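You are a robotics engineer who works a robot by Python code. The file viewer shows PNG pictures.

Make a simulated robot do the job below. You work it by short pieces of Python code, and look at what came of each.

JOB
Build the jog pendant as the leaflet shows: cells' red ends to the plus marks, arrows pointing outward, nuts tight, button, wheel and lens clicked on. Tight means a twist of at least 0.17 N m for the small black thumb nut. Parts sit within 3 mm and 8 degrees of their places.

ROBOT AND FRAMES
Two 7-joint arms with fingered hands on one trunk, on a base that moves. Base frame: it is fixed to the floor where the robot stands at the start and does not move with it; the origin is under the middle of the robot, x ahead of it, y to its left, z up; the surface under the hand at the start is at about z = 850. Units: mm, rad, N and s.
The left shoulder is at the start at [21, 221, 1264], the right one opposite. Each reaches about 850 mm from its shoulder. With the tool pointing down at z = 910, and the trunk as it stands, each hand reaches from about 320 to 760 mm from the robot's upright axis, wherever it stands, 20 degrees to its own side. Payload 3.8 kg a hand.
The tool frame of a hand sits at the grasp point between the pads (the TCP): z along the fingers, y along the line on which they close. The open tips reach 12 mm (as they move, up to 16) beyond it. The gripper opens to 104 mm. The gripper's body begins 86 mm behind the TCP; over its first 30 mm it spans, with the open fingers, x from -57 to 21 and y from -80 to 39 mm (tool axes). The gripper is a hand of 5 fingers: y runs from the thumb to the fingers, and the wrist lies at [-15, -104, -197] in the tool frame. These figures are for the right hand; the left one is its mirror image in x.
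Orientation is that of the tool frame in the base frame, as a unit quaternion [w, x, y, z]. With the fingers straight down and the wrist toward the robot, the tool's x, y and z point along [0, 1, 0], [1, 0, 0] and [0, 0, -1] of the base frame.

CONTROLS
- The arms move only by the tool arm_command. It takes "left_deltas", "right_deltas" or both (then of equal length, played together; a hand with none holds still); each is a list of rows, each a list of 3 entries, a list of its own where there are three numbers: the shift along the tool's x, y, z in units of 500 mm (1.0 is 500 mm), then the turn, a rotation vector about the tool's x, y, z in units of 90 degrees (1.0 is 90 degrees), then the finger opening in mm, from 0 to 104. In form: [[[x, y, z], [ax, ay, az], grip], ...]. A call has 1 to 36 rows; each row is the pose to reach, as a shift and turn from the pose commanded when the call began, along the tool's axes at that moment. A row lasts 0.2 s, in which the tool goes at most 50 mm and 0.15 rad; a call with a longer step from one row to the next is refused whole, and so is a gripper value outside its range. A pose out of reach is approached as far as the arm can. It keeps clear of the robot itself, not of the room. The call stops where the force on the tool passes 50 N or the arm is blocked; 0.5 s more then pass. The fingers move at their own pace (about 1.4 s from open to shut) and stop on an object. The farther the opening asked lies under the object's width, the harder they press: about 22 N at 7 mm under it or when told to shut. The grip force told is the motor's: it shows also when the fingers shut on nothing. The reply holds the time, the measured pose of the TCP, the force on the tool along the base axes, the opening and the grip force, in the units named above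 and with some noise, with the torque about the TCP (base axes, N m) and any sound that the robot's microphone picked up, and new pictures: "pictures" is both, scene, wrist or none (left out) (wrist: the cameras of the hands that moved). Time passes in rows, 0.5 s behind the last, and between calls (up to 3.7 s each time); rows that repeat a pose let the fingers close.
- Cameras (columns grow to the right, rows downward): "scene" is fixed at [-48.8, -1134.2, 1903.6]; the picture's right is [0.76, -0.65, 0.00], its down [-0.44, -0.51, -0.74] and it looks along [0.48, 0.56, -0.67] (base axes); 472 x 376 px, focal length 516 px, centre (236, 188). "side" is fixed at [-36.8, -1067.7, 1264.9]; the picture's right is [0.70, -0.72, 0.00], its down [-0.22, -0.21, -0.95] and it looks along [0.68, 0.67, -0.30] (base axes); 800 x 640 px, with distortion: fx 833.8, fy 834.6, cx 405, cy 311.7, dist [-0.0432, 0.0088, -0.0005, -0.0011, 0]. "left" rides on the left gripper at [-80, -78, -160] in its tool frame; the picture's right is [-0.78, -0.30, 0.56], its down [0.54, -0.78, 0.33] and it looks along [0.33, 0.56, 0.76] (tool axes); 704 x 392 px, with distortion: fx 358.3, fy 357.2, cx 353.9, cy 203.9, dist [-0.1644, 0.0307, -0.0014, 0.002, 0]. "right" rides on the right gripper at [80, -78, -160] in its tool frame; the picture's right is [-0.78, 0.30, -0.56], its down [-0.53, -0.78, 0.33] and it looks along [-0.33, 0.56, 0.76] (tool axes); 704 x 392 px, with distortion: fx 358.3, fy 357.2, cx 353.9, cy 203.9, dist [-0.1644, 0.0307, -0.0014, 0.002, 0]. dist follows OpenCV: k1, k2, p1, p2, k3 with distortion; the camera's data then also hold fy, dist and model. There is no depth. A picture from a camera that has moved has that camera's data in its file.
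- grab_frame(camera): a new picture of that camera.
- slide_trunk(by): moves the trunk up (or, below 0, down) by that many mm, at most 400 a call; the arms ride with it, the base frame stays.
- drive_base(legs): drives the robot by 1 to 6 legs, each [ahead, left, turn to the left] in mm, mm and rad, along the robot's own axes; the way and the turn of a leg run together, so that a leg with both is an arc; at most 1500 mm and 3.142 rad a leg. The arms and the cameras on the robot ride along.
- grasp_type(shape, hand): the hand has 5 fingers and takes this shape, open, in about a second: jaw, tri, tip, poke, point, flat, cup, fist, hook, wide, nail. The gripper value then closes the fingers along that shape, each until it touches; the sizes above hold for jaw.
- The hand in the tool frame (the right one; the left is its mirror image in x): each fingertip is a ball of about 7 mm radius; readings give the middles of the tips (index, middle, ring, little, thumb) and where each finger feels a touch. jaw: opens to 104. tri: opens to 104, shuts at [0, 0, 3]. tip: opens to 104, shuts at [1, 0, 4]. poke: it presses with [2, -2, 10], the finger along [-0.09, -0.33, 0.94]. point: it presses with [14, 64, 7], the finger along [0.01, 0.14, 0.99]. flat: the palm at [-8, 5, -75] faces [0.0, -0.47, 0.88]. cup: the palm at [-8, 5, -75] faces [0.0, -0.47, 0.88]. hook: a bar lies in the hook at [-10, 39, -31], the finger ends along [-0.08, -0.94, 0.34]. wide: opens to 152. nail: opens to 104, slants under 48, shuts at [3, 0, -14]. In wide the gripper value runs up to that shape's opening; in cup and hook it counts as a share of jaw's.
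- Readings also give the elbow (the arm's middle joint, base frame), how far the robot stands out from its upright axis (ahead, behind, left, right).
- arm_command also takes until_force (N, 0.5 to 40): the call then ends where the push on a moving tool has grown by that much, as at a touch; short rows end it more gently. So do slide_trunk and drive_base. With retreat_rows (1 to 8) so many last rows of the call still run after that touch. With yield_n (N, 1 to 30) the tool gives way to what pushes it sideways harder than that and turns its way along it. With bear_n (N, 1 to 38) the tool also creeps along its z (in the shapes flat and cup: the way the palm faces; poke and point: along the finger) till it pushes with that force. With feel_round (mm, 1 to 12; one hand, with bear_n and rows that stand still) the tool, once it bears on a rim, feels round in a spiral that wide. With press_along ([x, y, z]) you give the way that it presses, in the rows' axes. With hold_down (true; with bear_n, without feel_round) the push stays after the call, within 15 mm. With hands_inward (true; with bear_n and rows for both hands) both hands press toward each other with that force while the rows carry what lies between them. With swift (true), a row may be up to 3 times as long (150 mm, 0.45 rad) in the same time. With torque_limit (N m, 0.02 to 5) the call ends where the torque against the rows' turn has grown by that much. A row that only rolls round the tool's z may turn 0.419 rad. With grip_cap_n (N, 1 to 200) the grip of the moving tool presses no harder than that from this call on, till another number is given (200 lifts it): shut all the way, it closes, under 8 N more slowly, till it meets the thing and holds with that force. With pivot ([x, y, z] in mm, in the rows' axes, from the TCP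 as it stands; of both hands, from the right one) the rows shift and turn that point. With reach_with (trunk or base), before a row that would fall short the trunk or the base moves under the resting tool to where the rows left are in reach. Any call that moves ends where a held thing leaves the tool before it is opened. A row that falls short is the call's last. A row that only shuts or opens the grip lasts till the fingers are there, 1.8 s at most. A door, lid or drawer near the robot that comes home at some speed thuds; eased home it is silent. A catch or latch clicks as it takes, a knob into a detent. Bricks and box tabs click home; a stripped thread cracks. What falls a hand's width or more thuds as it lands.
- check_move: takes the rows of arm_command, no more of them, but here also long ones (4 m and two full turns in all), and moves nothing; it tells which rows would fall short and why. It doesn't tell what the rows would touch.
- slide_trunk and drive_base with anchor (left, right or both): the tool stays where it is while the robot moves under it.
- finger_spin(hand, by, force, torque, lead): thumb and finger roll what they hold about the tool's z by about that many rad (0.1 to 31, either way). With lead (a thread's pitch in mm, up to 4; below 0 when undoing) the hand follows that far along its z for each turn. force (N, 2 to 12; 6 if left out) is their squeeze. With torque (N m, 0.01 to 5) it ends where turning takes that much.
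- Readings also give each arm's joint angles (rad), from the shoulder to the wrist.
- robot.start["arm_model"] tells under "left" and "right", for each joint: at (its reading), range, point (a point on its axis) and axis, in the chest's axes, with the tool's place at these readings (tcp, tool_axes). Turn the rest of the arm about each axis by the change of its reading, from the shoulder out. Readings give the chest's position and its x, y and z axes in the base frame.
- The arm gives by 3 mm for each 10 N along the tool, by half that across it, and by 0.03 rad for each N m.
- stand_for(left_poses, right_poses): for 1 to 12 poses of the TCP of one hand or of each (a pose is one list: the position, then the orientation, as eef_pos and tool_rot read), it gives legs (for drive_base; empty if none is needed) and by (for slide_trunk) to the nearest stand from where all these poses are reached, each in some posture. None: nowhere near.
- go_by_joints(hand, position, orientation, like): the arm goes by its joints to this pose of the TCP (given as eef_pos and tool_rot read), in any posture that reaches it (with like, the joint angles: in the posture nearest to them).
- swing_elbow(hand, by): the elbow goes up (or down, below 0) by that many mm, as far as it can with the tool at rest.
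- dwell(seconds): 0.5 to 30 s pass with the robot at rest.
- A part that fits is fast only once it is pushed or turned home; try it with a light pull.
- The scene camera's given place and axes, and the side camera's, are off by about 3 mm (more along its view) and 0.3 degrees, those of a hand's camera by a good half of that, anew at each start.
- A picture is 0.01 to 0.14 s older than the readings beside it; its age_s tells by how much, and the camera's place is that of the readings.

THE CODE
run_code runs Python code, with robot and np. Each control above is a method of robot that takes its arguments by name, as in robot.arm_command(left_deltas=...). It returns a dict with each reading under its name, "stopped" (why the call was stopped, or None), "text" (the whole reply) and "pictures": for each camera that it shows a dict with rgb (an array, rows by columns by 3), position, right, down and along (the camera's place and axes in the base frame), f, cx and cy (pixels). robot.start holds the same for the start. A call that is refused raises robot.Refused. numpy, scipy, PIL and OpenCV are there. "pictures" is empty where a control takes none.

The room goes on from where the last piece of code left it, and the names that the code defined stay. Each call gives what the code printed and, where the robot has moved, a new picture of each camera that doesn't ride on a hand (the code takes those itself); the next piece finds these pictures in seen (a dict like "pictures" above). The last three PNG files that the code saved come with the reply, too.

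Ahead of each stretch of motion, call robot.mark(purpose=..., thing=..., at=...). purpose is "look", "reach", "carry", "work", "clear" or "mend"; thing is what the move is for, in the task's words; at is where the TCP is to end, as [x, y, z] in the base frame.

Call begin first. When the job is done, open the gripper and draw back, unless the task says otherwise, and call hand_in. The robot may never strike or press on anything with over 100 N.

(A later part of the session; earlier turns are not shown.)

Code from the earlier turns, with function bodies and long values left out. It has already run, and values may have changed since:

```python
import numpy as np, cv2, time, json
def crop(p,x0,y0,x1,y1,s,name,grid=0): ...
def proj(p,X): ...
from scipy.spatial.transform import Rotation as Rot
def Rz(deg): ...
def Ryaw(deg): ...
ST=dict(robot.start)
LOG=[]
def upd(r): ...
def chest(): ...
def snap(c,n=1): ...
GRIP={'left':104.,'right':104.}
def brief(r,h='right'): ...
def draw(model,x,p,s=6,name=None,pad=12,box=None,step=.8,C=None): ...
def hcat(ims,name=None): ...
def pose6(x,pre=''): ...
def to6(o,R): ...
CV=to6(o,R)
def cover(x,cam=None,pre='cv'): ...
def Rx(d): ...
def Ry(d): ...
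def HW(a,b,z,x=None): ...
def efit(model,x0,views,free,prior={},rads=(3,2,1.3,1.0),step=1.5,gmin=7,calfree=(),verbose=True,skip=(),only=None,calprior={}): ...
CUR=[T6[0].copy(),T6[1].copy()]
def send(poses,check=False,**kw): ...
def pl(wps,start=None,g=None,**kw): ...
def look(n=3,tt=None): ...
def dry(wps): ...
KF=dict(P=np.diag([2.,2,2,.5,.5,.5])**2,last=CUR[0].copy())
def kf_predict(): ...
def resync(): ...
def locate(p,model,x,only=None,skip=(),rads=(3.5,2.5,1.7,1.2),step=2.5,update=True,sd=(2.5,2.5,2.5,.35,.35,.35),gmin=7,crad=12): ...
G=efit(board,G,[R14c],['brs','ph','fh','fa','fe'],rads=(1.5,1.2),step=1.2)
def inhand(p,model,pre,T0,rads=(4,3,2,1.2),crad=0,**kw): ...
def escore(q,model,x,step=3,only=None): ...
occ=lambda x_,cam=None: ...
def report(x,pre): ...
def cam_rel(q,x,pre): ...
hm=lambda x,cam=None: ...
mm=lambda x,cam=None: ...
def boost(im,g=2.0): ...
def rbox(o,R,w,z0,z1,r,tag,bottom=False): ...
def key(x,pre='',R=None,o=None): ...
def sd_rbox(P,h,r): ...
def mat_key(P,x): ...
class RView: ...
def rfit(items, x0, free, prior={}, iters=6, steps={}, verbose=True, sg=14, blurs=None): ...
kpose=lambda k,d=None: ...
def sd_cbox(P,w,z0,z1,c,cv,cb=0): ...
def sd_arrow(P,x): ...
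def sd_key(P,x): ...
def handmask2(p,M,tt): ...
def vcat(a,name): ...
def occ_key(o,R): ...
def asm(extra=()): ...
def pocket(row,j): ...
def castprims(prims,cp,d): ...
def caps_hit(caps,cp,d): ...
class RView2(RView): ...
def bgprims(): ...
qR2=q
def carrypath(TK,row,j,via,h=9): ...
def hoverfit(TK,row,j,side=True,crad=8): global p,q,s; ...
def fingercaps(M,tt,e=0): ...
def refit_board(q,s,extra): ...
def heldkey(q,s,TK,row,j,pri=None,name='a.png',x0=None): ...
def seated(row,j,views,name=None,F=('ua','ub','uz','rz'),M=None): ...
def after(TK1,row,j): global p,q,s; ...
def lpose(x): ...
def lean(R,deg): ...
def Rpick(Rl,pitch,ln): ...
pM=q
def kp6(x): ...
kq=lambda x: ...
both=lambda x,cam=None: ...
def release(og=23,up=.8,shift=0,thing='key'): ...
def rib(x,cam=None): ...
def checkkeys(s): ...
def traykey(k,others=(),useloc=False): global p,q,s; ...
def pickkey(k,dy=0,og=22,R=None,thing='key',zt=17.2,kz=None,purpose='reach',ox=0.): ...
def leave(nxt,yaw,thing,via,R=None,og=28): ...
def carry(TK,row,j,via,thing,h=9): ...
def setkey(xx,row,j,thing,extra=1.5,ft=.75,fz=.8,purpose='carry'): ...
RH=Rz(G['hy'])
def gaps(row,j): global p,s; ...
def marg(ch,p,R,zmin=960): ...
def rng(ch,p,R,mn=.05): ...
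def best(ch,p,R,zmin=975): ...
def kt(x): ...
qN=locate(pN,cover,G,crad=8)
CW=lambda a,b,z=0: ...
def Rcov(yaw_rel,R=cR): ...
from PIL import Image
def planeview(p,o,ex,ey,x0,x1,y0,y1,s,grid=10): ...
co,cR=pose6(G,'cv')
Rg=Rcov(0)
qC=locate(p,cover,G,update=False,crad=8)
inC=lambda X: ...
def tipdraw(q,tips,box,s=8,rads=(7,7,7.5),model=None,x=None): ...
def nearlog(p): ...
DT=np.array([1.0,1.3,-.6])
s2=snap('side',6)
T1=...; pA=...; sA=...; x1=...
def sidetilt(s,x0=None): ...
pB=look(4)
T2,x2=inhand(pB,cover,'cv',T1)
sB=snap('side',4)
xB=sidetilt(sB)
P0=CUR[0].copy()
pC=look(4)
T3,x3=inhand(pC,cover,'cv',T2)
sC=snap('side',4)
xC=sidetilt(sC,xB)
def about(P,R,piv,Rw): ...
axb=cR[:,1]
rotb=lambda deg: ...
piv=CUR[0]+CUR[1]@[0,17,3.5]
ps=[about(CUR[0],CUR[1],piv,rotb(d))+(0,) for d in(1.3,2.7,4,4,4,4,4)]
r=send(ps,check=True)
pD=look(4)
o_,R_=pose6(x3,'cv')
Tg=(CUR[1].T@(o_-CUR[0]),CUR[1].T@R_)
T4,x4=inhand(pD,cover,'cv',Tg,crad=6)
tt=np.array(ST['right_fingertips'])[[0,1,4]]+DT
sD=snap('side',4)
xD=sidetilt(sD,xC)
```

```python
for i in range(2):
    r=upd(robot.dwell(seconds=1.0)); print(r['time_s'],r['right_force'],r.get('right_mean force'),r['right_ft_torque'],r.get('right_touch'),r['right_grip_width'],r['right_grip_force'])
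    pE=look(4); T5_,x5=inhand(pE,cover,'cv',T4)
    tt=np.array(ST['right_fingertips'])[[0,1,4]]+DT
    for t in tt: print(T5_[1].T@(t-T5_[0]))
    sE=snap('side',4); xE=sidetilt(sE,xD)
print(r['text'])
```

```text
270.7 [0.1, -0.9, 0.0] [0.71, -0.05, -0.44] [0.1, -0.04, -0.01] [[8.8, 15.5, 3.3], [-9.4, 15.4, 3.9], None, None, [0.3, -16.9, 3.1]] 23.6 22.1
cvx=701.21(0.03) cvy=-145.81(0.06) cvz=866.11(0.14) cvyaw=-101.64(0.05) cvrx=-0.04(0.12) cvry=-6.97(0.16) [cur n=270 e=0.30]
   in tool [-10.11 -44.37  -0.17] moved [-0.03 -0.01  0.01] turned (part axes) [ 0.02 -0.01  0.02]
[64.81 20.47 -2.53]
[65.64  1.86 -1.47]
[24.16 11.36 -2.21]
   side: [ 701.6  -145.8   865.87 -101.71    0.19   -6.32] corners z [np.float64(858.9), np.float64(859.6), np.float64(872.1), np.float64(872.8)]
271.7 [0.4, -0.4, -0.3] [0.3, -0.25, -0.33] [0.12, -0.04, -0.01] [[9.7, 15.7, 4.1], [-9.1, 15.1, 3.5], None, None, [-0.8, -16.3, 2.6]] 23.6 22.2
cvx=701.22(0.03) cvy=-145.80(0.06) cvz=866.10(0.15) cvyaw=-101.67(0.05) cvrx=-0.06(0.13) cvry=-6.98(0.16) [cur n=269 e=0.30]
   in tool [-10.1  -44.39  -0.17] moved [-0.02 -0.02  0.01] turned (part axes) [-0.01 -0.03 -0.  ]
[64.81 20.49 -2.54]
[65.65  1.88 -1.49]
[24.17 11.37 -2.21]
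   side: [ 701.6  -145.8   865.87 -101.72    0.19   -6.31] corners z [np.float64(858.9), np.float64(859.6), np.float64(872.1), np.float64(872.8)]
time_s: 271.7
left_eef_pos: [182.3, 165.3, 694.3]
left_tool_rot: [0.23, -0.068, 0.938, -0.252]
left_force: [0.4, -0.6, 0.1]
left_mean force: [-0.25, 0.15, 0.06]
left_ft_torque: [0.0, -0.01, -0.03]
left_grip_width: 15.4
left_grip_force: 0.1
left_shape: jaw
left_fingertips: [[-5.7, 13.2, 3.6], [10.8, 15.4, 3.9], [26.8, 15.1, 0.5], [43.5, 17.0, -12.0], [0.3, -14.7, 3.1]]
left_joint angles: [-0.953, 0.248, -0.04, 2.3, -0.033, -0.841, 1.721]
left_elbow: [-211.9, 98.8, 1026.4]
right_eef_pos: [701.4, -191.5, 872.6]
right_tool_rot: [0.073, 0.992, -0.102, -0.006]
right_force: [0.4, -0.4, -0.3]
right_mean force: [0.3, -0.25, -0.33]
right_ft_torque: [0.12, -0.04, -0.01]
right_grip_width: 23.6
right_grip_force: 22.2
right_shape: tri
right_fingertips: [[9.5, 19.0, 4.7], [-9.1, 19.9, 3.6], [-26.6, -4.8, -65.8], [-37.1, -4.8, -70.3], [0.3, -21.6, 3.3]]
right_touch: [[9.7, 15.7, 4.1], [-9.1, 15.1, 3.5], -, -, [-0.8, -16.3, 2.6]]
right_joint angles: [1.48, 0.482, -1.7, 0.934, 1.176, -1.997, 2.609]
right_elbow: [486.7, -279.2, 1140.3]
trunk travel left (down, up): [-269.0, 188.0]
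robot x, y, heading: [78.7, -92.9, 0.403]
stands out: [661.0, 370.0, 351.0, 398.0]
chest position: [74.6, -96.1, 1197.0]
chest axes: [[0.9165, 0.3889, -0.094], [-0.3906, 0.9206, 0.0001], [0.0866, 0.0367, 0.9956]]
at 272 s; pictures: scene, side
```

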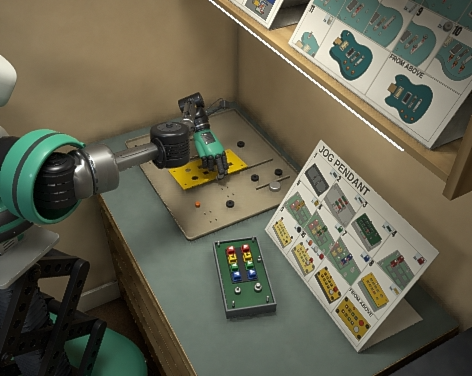

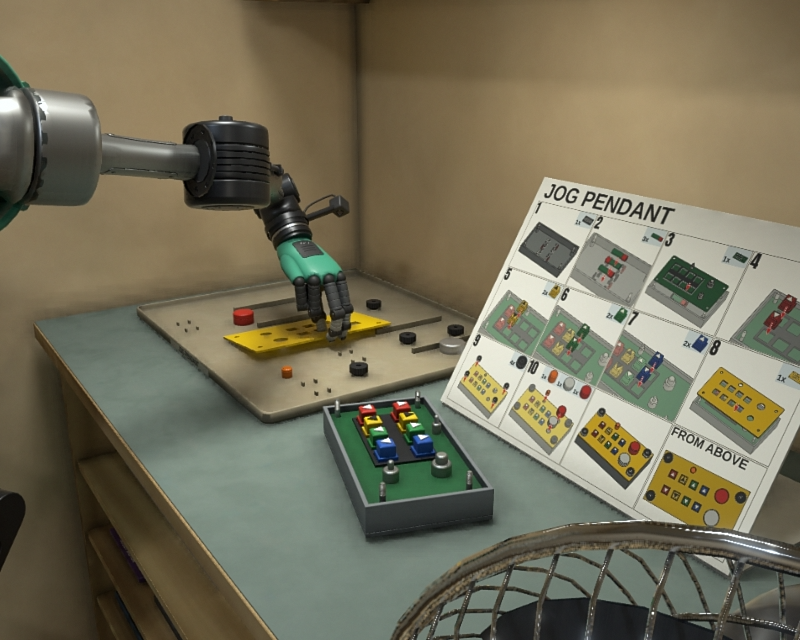

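```python
free=[L for L in LOG if L.get('right_grip_force',9)<1 and not L.get('right_touch') and L['time_s']>100]
print('bias F',np.mean([L['right_force'] for L in free],0),np.std([L['right_force'] for L in free],0),'T',np.mean([L['right_ft_torque'] for L in free],0),np.std([L['right_ft_torque'] for L in free],0))
BALL=np.array([[9.1,19.2,3.6],[-9.1,19.4,3.9],[.1,-21.5,2.7]])+DT+[0,0,-.2]
def depths(T): return np.array([T[1].T@(b-T[0]) for b in BALL])
for T in(T1,T2,T3,T4,T5_): print(depths(T)[:,2])
def seatpose(T,want,dz_thumb=0.):
    # hand pose that gives the wanted ball depths, the low edge staying on the tray and the thumb moving dz_thumb in the world
    from scipy.optimize import least_squares
    o0=CUR[0]+CUR[1]@T[0]; R0=CUR[1]@T[1]; low=o0+R0@[-60,0,-3]; ax=R0[:,1]; B0=CUR[0]+BALL@CUR[1].T; D0=depths(T)
    def st(v):
        Rp=Rot.from_rotvec(-v[6]*ax).as_matrix(); o1=low+Rp@(o0-low); R1=Rp@R0
        Rh=Rot.from_rotvec(v[3:6]).as_matrix()@CUR[1]; Ph=CUR[0]+v[:3]; B=Ph+BALL@Rh.T
        return Ph,Rh,B,(B-o1)@R1,o1,R1
    def f(v):
        Ph,Rh,B,D,_,_=st(v)
        return np.r_[D[:,2]-want,B[2,2]-B0[2,2]-dz_thumb,D[2,1]-D0[2,1],D[:2,1].mean()-D0[:2,1].mean(),(D[2,0]-D0[2,0])+(D[:2,0]-D0[:2,0]).mean()]
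    v=least_squares(f,np.zeros(7),x_scale=[1,1,1,.02,.02,.02,.01]).x; return st(v)
Ph,Rh,B,D,o1,R1=seatpose(T5_,[1.25,-1.4,-4.05]); print(Ph,np.degrees(Rot.from_matrix(CUR[1].T@Rh).as_rotvec()),D,to6(o1,R1))
Trel=(Rh.T@(o1-Ph),Rh.T@R1)
ch=chest(); print(rng(ch,CUR[0],CUR[1]),rng(ch,Ph,Rh),rng(ch,Ph+[0,0,50],Rh))
def toolat(o,R,T): Rt=R@T[1].T; return o-Rt@T[0],Rt
for tl in(0,5,9.5):
    P_,R_=toolat(HW(0,0,905),RH@Ry(-tl),Trel); print(tl,P_,rng(ch,P_,R_))
print(dry([(Ph,Rh),(Ph+[0,0,50],Rh),toolat(np.array([600,-250,925.]),Rz(-75)@Ry(-6),Trel),toolat(np.array([510,-430,925.]),Rz(-42)@Ry(-6),Trel),toolat(HW(0,0,915),RH@Ry(-9),Trel),toolat(HW(0,0,903),RH@Ry(-9),Trel)]))
```

```text
bias F [ 0.12 -0.04  0.11] [0.53 0.4  0.42] T [ 0.   -0.    0.01] [0.02 0.02 0.02]
[-2.66 -3.26 -1.41]
[-1.96 -2.3  -0.31]
[-1.69 -2.07  0.83]
[-1.21 -1.58 -1.4 ]
[-1.24 -1.6  -1.41]
[ 701.99 -190.16  874.83] [-7.4   7.33 -0.31] [[64.75 19.99  1.25]
 [65.19  1.98 -1.4 ]
 [24.35 11.16 -4.05]] {'x': np.float64(701.2965143957381), 'y': np.float64(-145.45871462645908), 'z': np.float64(867.9448127601028), 'yaw': np.float64(-101.66565897101196), 'rx': np.float64(-0.06504241196860613), 'ry': np.float64(-8.768254920511307)}
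104-140 m0.24 elz 1153-1210 | - 112-140 m0.20 elz 1159-1201 | - 124-140 m0.14 elz 1211-1237 | -
0 [ 546.64 -547.19  905.16] 0-196 m0.32 elz 903-1386 | 80-184 m0.28 elz 1106-1395
5 [ 546.48 -547.1   909.01] 0-196 m0.28 elz 901-1383 | 88-184 m0.27 elz 1138-1392
9.5 [ 546.09 -546.86  912.45] 0-196 m0.25 elz 900-1379 | 92-188 m0.25 elz 1153-1386
every row is in reach
at 272 s; pictures: scene, side
```

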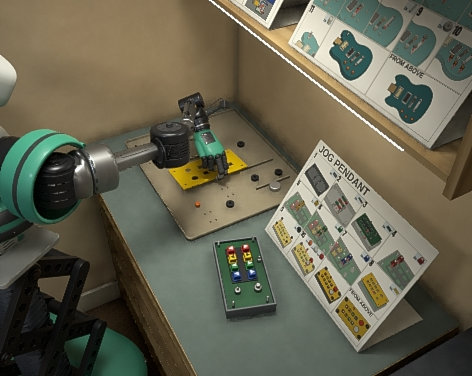

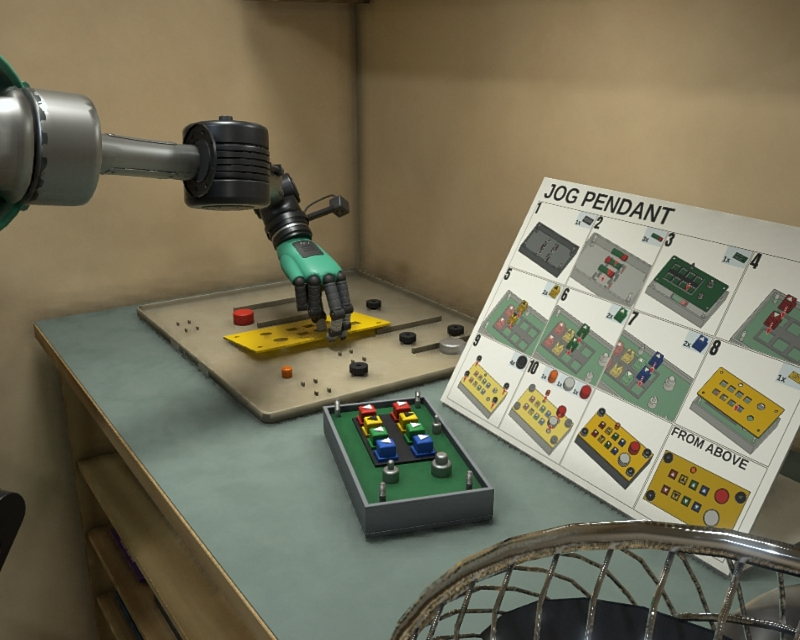

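```python
def slerp(P0,R0,P1,R1,ts):
    rv=Rot.from_matrix(R0.T@R1).as_rotvec(); return [(P0+(P1-P0)*t,R0@Rot.from_rotvec(rv*t).as_matrix(),0) for t in ts]
def covstate(Tg,xs,crad=4):
    p=look(4); T,x=inhand(p,cover,'cv',Tg,crad=crad); print('   depths',depths(T).round(2).tolist())
    s=snap('side',4); xs=sidetilt(s,xs); return p,T,x,s,xs
Ph,Rh,B,D,o1,R1=seatpose(T5_,[.2,-1.5,-3.2]); Tg=(Rh.T@(o1-Ph),Rh.T@R1)
r=send(slerp(CUR[0],CUR[1],Ph,Rh,[.15,.4,.65,.88,1,1,1,1]),check=True)
print(r['right_fingertips'])
pF,T6,x6,sF,xF=covstate(Tg,xE)
_=hcat([tipdraw(pE,BALL,[300,200,400,340],7,model=cover,x=x5,rads=(7,7,8)),tipdraw(pF,BALL,[300,200,400,340],7,model=cover,x=x6,rads=(7,7,8))],'a.png')
_=vcat([crop(sE,215,290,405,370,7,'t.jpg'),crop(sF,215,290,405,370,7,'t.jpg')],'b.png')
```

```text
t 273.3 stopped: stopped in row 6 (right hand): the held thing left the tool; the commanded pose is now the measured one | pos [701.9, -193.0, 874.0] F [-0.8, -2.0, 2.2] T [-0.02, 0.04, -0.02] w 3.9 gf 0.1 | q [1.499, 0.445, -1.778, 0.937, 1.162, -2.016, 2.66] elbow [487.5, -268.7, 1140.1]
   > right_touch: [-, [-13.3, 7.2, 12.7], -, -, -]
   > right joints allow a turn about the tool's z of: [0.524, -4.363]
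   > stopped in row 6 (right hand): the held thing left the tool; the commanded pose is now the measured one
   aim [ 702.06 -190.4   874.04] cam-aim [ 0.65 -2.1   0.5 ] eef-aim [-0.16 -2.6  -0.04] turn [0.17 0.31 0.2 ] 8 rows; tips [8.7, 10.5, 4.2] [0.2, -9.5, 3.7]
[[8.7, 10.5, 4.2], [-9.0, 9.1, 3.7], [-25.4, -6.6, -56.0], [-35.7, -7.1, -61.8], [0.2, -9.5, 3.7]]
cvx=704.23(0.17) cvy=-145.68(0.25) cvz=867.76(0.50) cvyaw=-103.78(0.11) cvrx=-2.54(0.25) cvry=-3.89(0.56) [cur n=69 e=0.42]
   in tool [ -7.46 -46.72  -4.91] moved [ 2.25 -2.65 -0.62] turned (part axes) [-2.7   4.36 -2.  ]
   depths [[66.72, 20.06, 5.64], [67.79, 2.06, 3.14], [26.85, 10.02, -1.26]]
   side: [ 701.54 -145.75  865.31 -102.97    1.39   -6.75] corners z [np.float64(855.6), np.float64(860.9), np.float64(869.7), np.float64(875.0)]
at 273 s; pictures: scene, side, a.png, b.png
```

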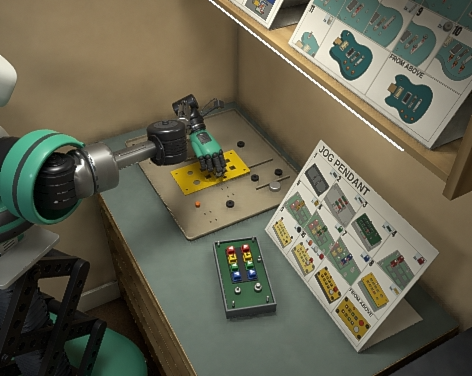

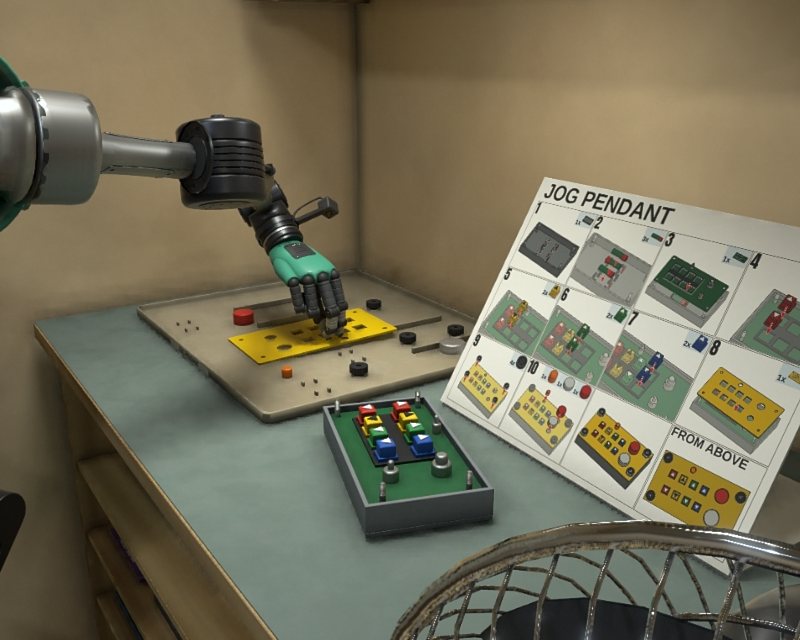

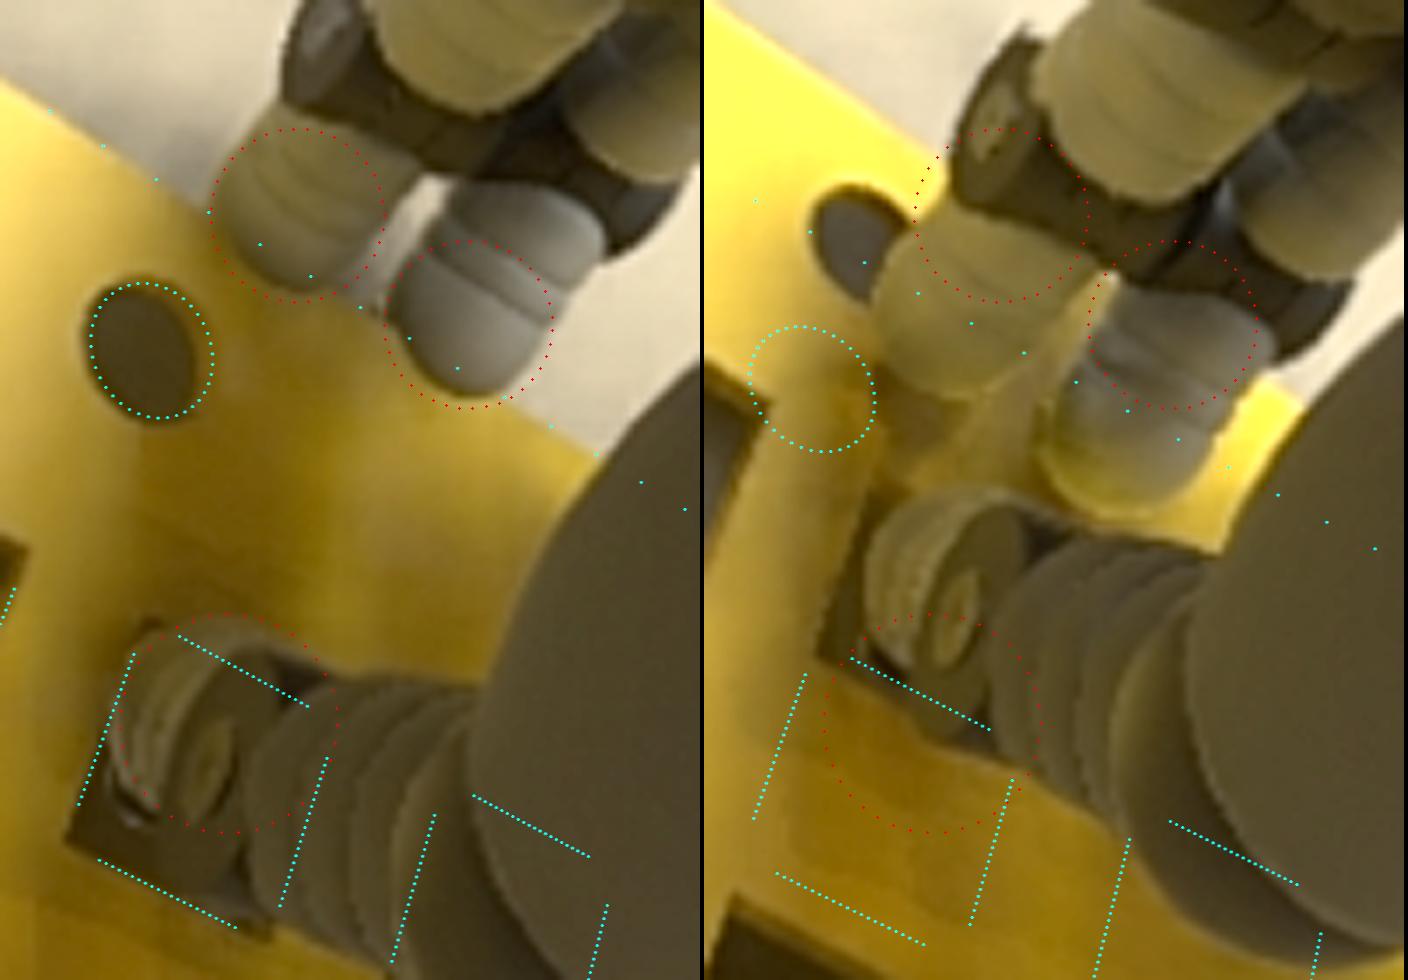

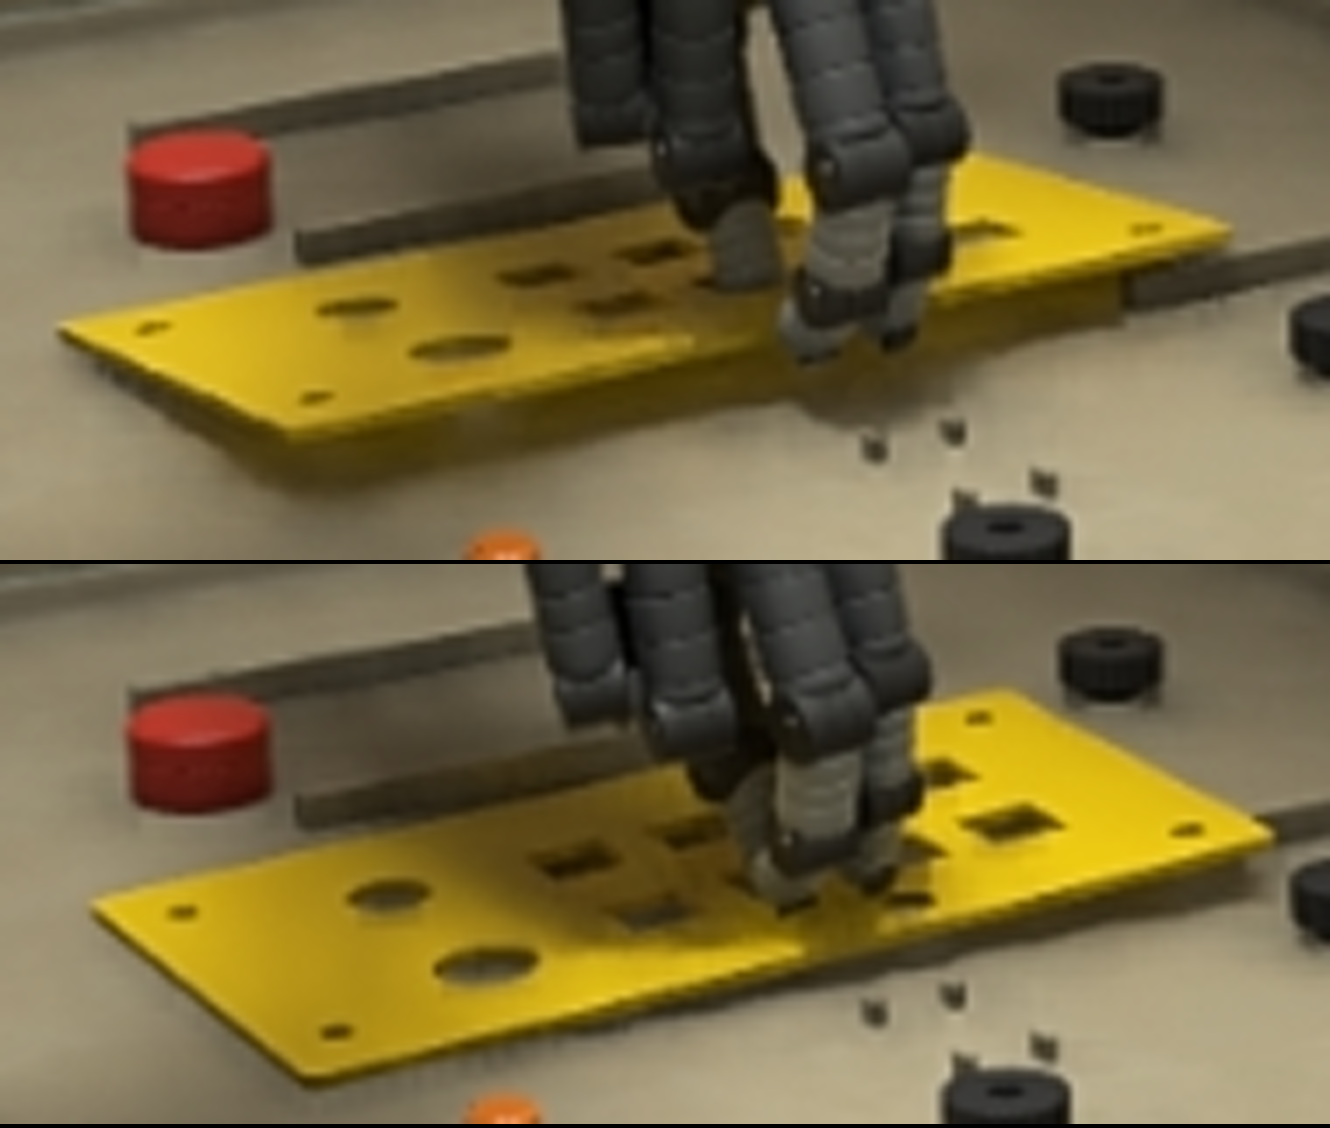

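```python
def orthoC(p,z,a0,a1,b0,b1,s=3):
    # top view in the cover's first frame: a to the right, b up
    Ry_=Rz(G['cvyaw']); aa=a0+(np.arange(int((a1-a0)*s))+.5)/s; bb=b1-(np.arange(int((b1-b0)*s))+.5)/s
    X=np.array([co[0],co[1],z])+aa[None,:,None]*Ry_[:,0]+bb[:,None,None]*Ry_[:,1]
    uv=proj(p,X).astype(np.float32); im=boost(cv2.remap(p['rgb'],uv[...,0],uv[...,1],cv2.INTER_CUBIC),1.25).copy()
    for a in range(int(np.ceil(a0/20)*20),int(a1)+1,20):
        cv2.putText(im,str(a),(int((a-a0)*s)-10,12),0,.35,(255,0,0),1)
        for b in range(int(np.ceil(b0/20)*20),int(b1)+1,20): cv2.circle(im,(int((a-a0)*s),int((b1-b)*s)),1,(255,0,0),-1)
    for b in range(int(np.ceil(b0/20)*20),int(b1)+1,20): cv2.putText(im,str(b),(2,int((b1-b)*s)+4),0,.35,(255,0,0),1)
    return im
_=hcat([orthoC(qC,864.7,-90,180,-60,250,2.8),orthoC(qN,864.7,-90,180,-60,250,2.8)],'a.png')
_=hcat([orthoC(qR2,864.7,-180,180,-150,250,2.1),orthoC(pM,864.7,-180,180,-150,250,2.1)],'b.png')
```

```text
at 273 s; pictures: a.png, b.png
```

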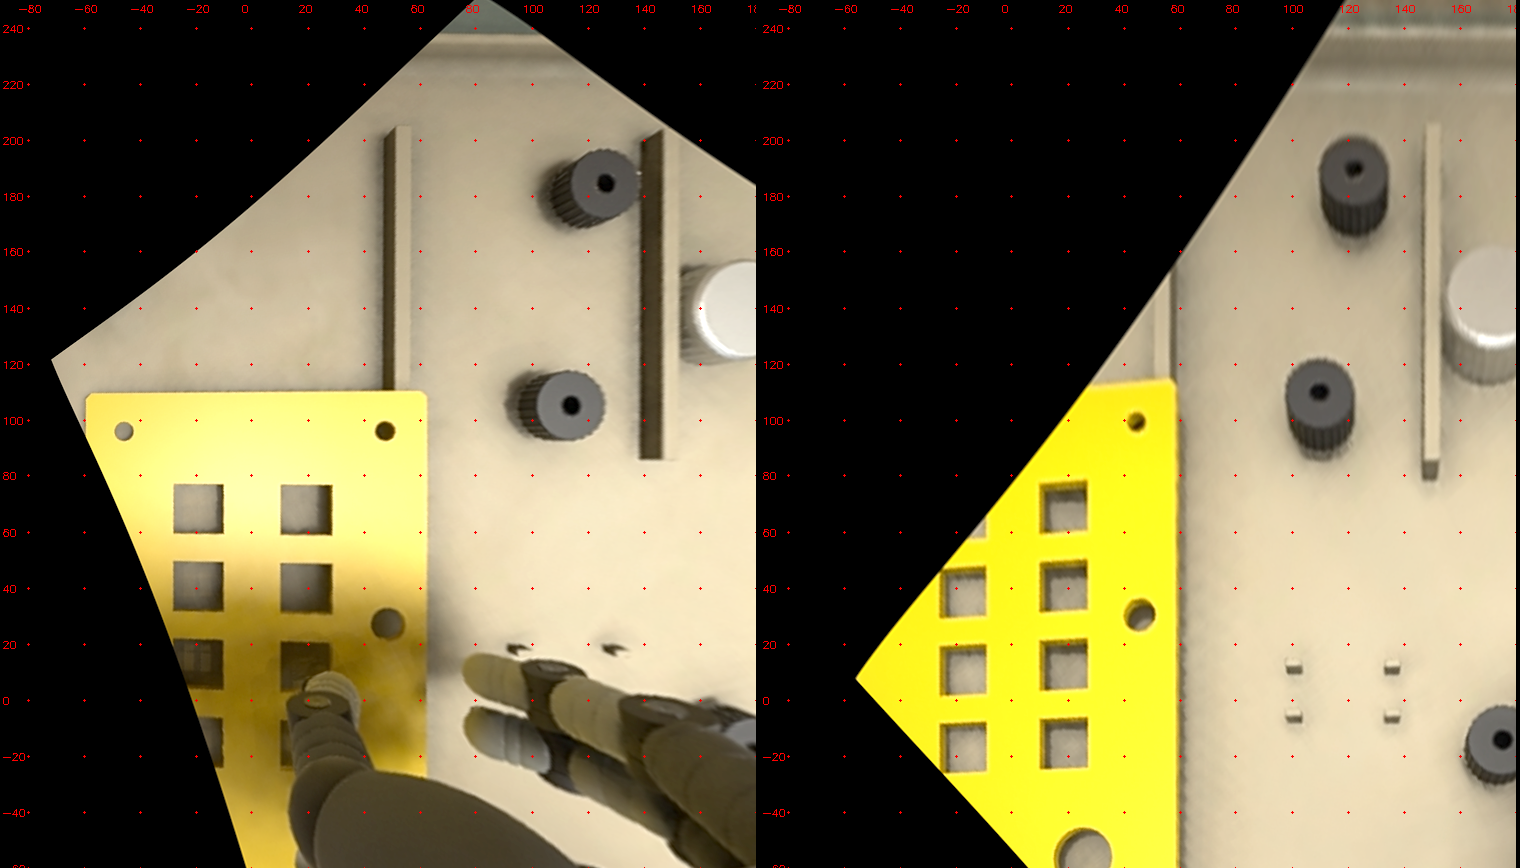

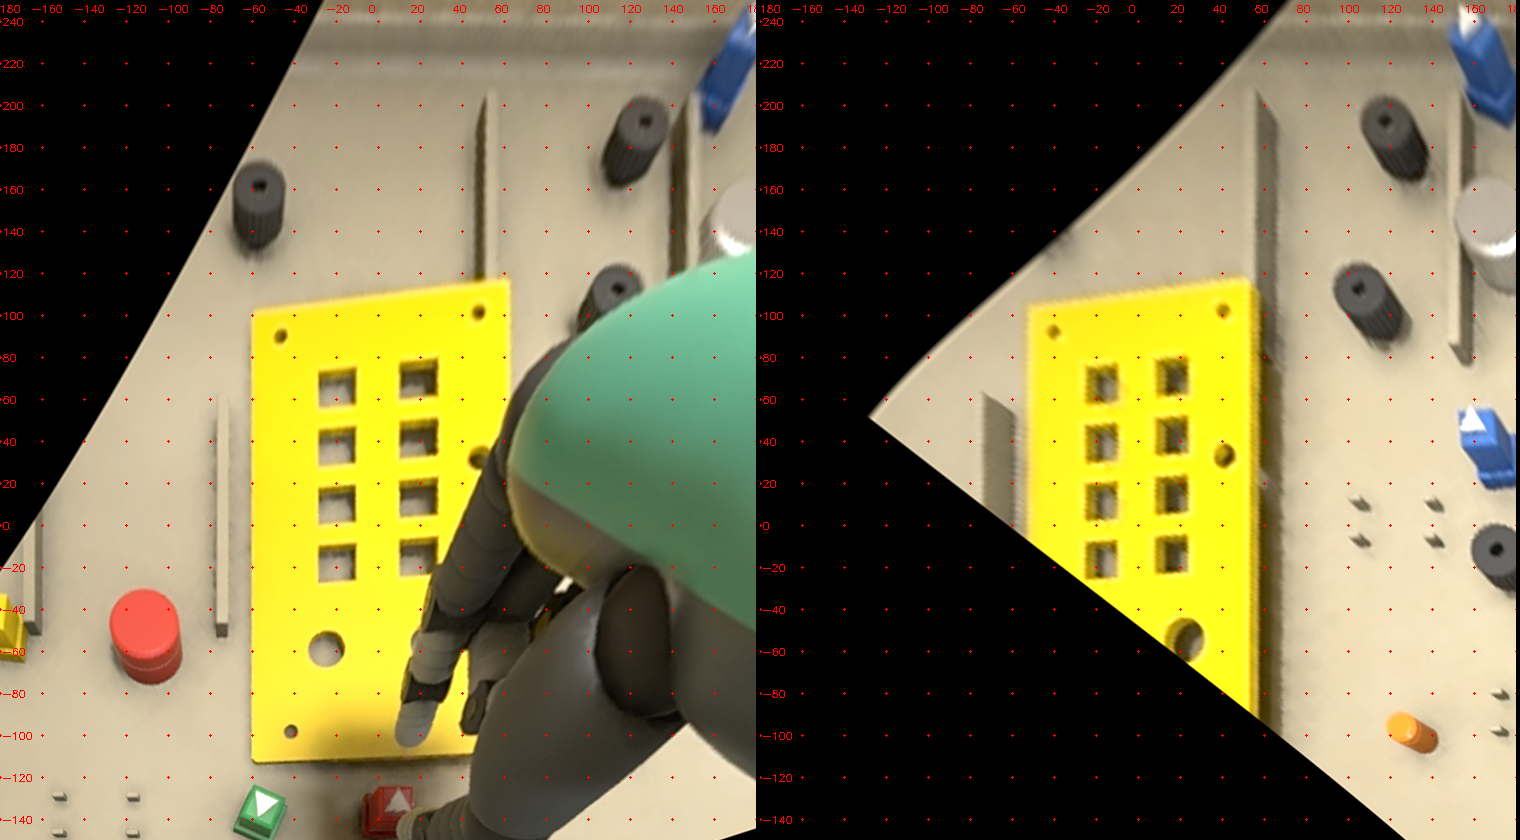

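```python
RO=Rz(G['cvyaw']); cO=np.array([co[0],co[1],0.]); OW=lambda a,b,z=0:cO+RO@np.array([a,b,z],float); inO=lambda X:RO.T@(np.asarray(X)-cO)
def restpose(a,b,dyaw,h=8.3,fl=856.47):
    # cover on its -b edge and the rib's end (old frame a=54,b=86)
    Rh=RO@Rz(dyaw); s=(Rh.T@(OW(54,86)-OW(a,b)))[1]; t=np.degrees(np.arcsin(h/(110+s))); R=Rh@Rx(t)
    return OW(a,b,fl+3+110*np.sin(np.radians(t))),R
def setcv(x,o,R): x=dict(x); x.update({'cv'+k:float(v) for k,v in to6(o,R).items()}); return x
s3=snap('side',5)
x=setcv(G,*restpose(10,0,0)); x=efit(cover,x,[s3],['cvx','cvy','cvyaw'],rads=(5,3,2,1.2),step=2)
xS=efit(cover,x,[s3],['cv'+k for k in CV],rads=(2,1.2),step=2,prior={'cvz':.2}); o_,R_=pose6(xS,'cv'); print(inO(o_),xS['cvyaw']-G['cvyaw'],[round((o_+R_@[a,b,0])[2],1) for a,b in[(-60,-110),(60,-110),(-60,110),(60,110)]])
p=look(4); q_=locate(p,cover,xS,update=False,crad=12)
_=draw(cover,xS,s3,6,'a.png'); _=draw(cover,xS,q_,3,'b.png')
```

```text
cvx=698.34(0.16) cvy=-161.14(0.17) cvyaw=-103.26(0.16) [side n=540 e=0.18]
cvx=698.43(0.38) cvy=-161.18(0.47) cvz=864.16(0.20) cvyaw=-103.93(0.19) cvrx=2.78(0.07) cvry=0.12(0.10) [side n=540 e=0.12]
[ 15.83   0.16 864.16] -2.161166340179321 [np.float64(859.0), np.float64(858.7), np.float64(869.6), np.float64(869.4)]
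 [v58 n=264 e=0.30]
   cal v58 [ 0.9   0.91 -0.28 -0.36 -0.39 -0.24] sd [0.45 0.28 0.14 0.08 0.14 0.07]
   true-aim [-0.32  1.98 -0.97] turn [ 0.54 -0.14  0.17]
at 273 s; pictures: a.png, b.png
```

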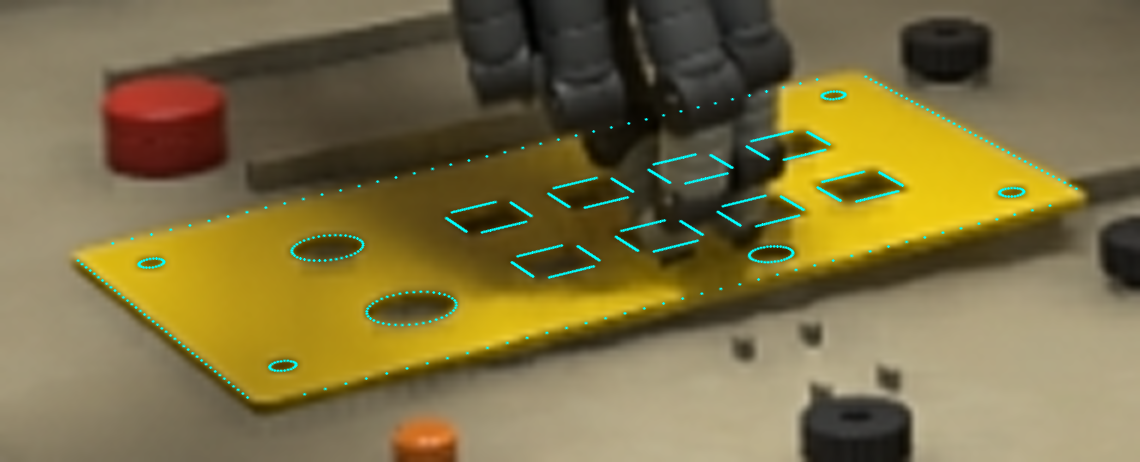

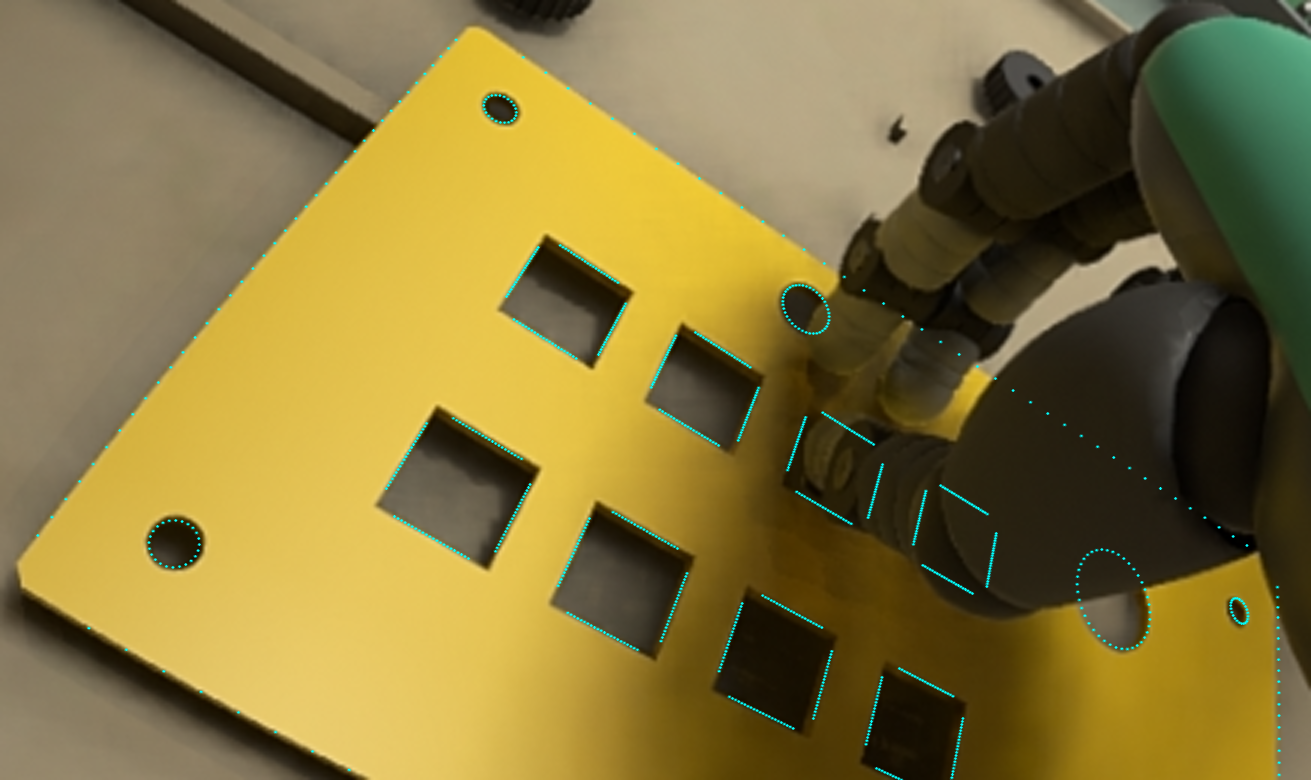

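```python
CUR[0]=q_['T'][0].copy(); KF['last']=CUR[0].copy()
c2,R2=pose6(xS,'cv'); Yp=xS['cvyaw']+34.5
mid=c2+R2@[-.25,-2.25,0]
robot.mark(purpose='mend',thing='yellow cover',at=(mid+[0,0,4]).round(0).tolist())
P0=CUR[0].copy(); R0=CUR[1].copy()
ps=[(P0+[0,0,4],R0,12),(P0+[0,1,12],R0,12)]+pl([(mid+[0,0,34],Ryaw(Yp),30)],start=(P0+[0,1,12],R0),g=12,w=.13)
r=send(ps,check=True); resync()
r=upd(robot.grasp_type(shape='tip',hand='right')); GRIP['right']=104; brief(r)
P1=mid+[0,0,16]-Ryaw(Yp)@[1.2,1.0,0]
r=send([(CUR[0]*(1-t)+P1*t,Yp,28) for t in(.1,.25,.45,.65,.85,.97,1)],check=True)
print(r['right_fingertips'])
s4=snap('side',5); xS=efit(cover,xS,[s4],['cv'+k for k in CV],rads=(2,1.2),step=2,prior={'cvz':.2})
p=look(4); qP=locate(p,cover,xS,update=False,crad=8)
c2,R2=pose6(xS,'cv'); inP=lambda X:R2.T@(np.asarray(X)-c2)
P_,R_=qP['T'][:2]; tt=np.array(ST['right_fingertips'])[[0,4]]+DT
for t in tt: print(inP(P_+R_@t))
Image.fromarray(tipdraw(qP,tt,[250,190,420,370],6,model=cover,x=xS,rads=(7,8))).save('a.png')
Image.fromarray(p['rgb']).resize((1408,784),Image.LANCZOS).save('hand.png')
```

```text
t 275.4 stopped: None | pos [695.9, -162.4, 896.8] F [0.4, -0.5, -0.1] T [0.0, -0.03, 0.02] w 29.3 gf 0.0 | q [1.641, 0.707, -1.813, 1.433, 1.138, -1.77, 2.354] elbow [486.0, -346.0, 1179.8]
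   > right joints allow a turn about the tool's z of: [1.047, -4.014]
   aim [ 696.3  -160.4   898.06] cam-aim [ 0.59 -3.09  0.48] eef-aim [-0.4  -2.   -1.26] turn [0.38 0.36 0.03] 8 rows; tips [8.4, 22.2, 3.9] [0.1, -23.3, 3.0]
t 276.3 stopped: None | pos [696.0, -162.0, 897.7] F [0.3, -0.6, 0.5] T [0.0, 0.0, 0.01] w 97.2 gf 0.0 | q [1.641, 0.707, -1.813, 1.435, 1.138, -1.77, 2.354] elbow [481.3, -345.1, 1182.0]
t 278.5 stopped: None | pos [696.6, -160.5, 880.6] F [-0.1, 0.0, 0.5] T [0.05, -0.02, 0.0] w 29.3 gf 0.1 | q [1.606, 0.693, -1.817, 1.415, 1.122, -1.745, 2.368] elbow [488.2, -338.7, 1172.6]
   > right joints allow a turn about the tool's z of: [1.047, -1.92]
   aim [ 694.83 -159.88  880.06] cam-aim [ 0.05 -2.36  0.17] eef-aim [ 1.77 -0.62  0.54] turn [0.33 0.24 0.06] 7 rows; tips [-0.1, 20.6, 4.4] [-0.4, -21.8, 3.8]
[[-0.1, 20.6, 4.4], [-9.3, -4.3, -46.4], [-25.0, -6.4, -56.1], [-35.8, -8.2, -61.1], [-0.4, -21.8, 3.8]]
cvx=698.40(0.38) cvy=-161.20(0.46) cvz=864.20(0.20) cvyaw=-103.89(0.19) cvrx=2.78(0.07) cvry=0.16(0.09) [side n=568 e=0.10]
 [v59 n=325 e=0.20]
   cal v59 [ 1.55 -1.74 -0.15 -0.38 -0.39 -0.24] sd [0.39 0.4  0.13 0.1  0.11 0.05]
   true-aim [ 0.14 -0.19  0.68] turn [0.57 0.15 0.1 ]
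[17.19 10.13 12.08]
[-17.56 -14.08  14.2 ]
at 278 s; pictures: scene, side, a.png, hand.png
```

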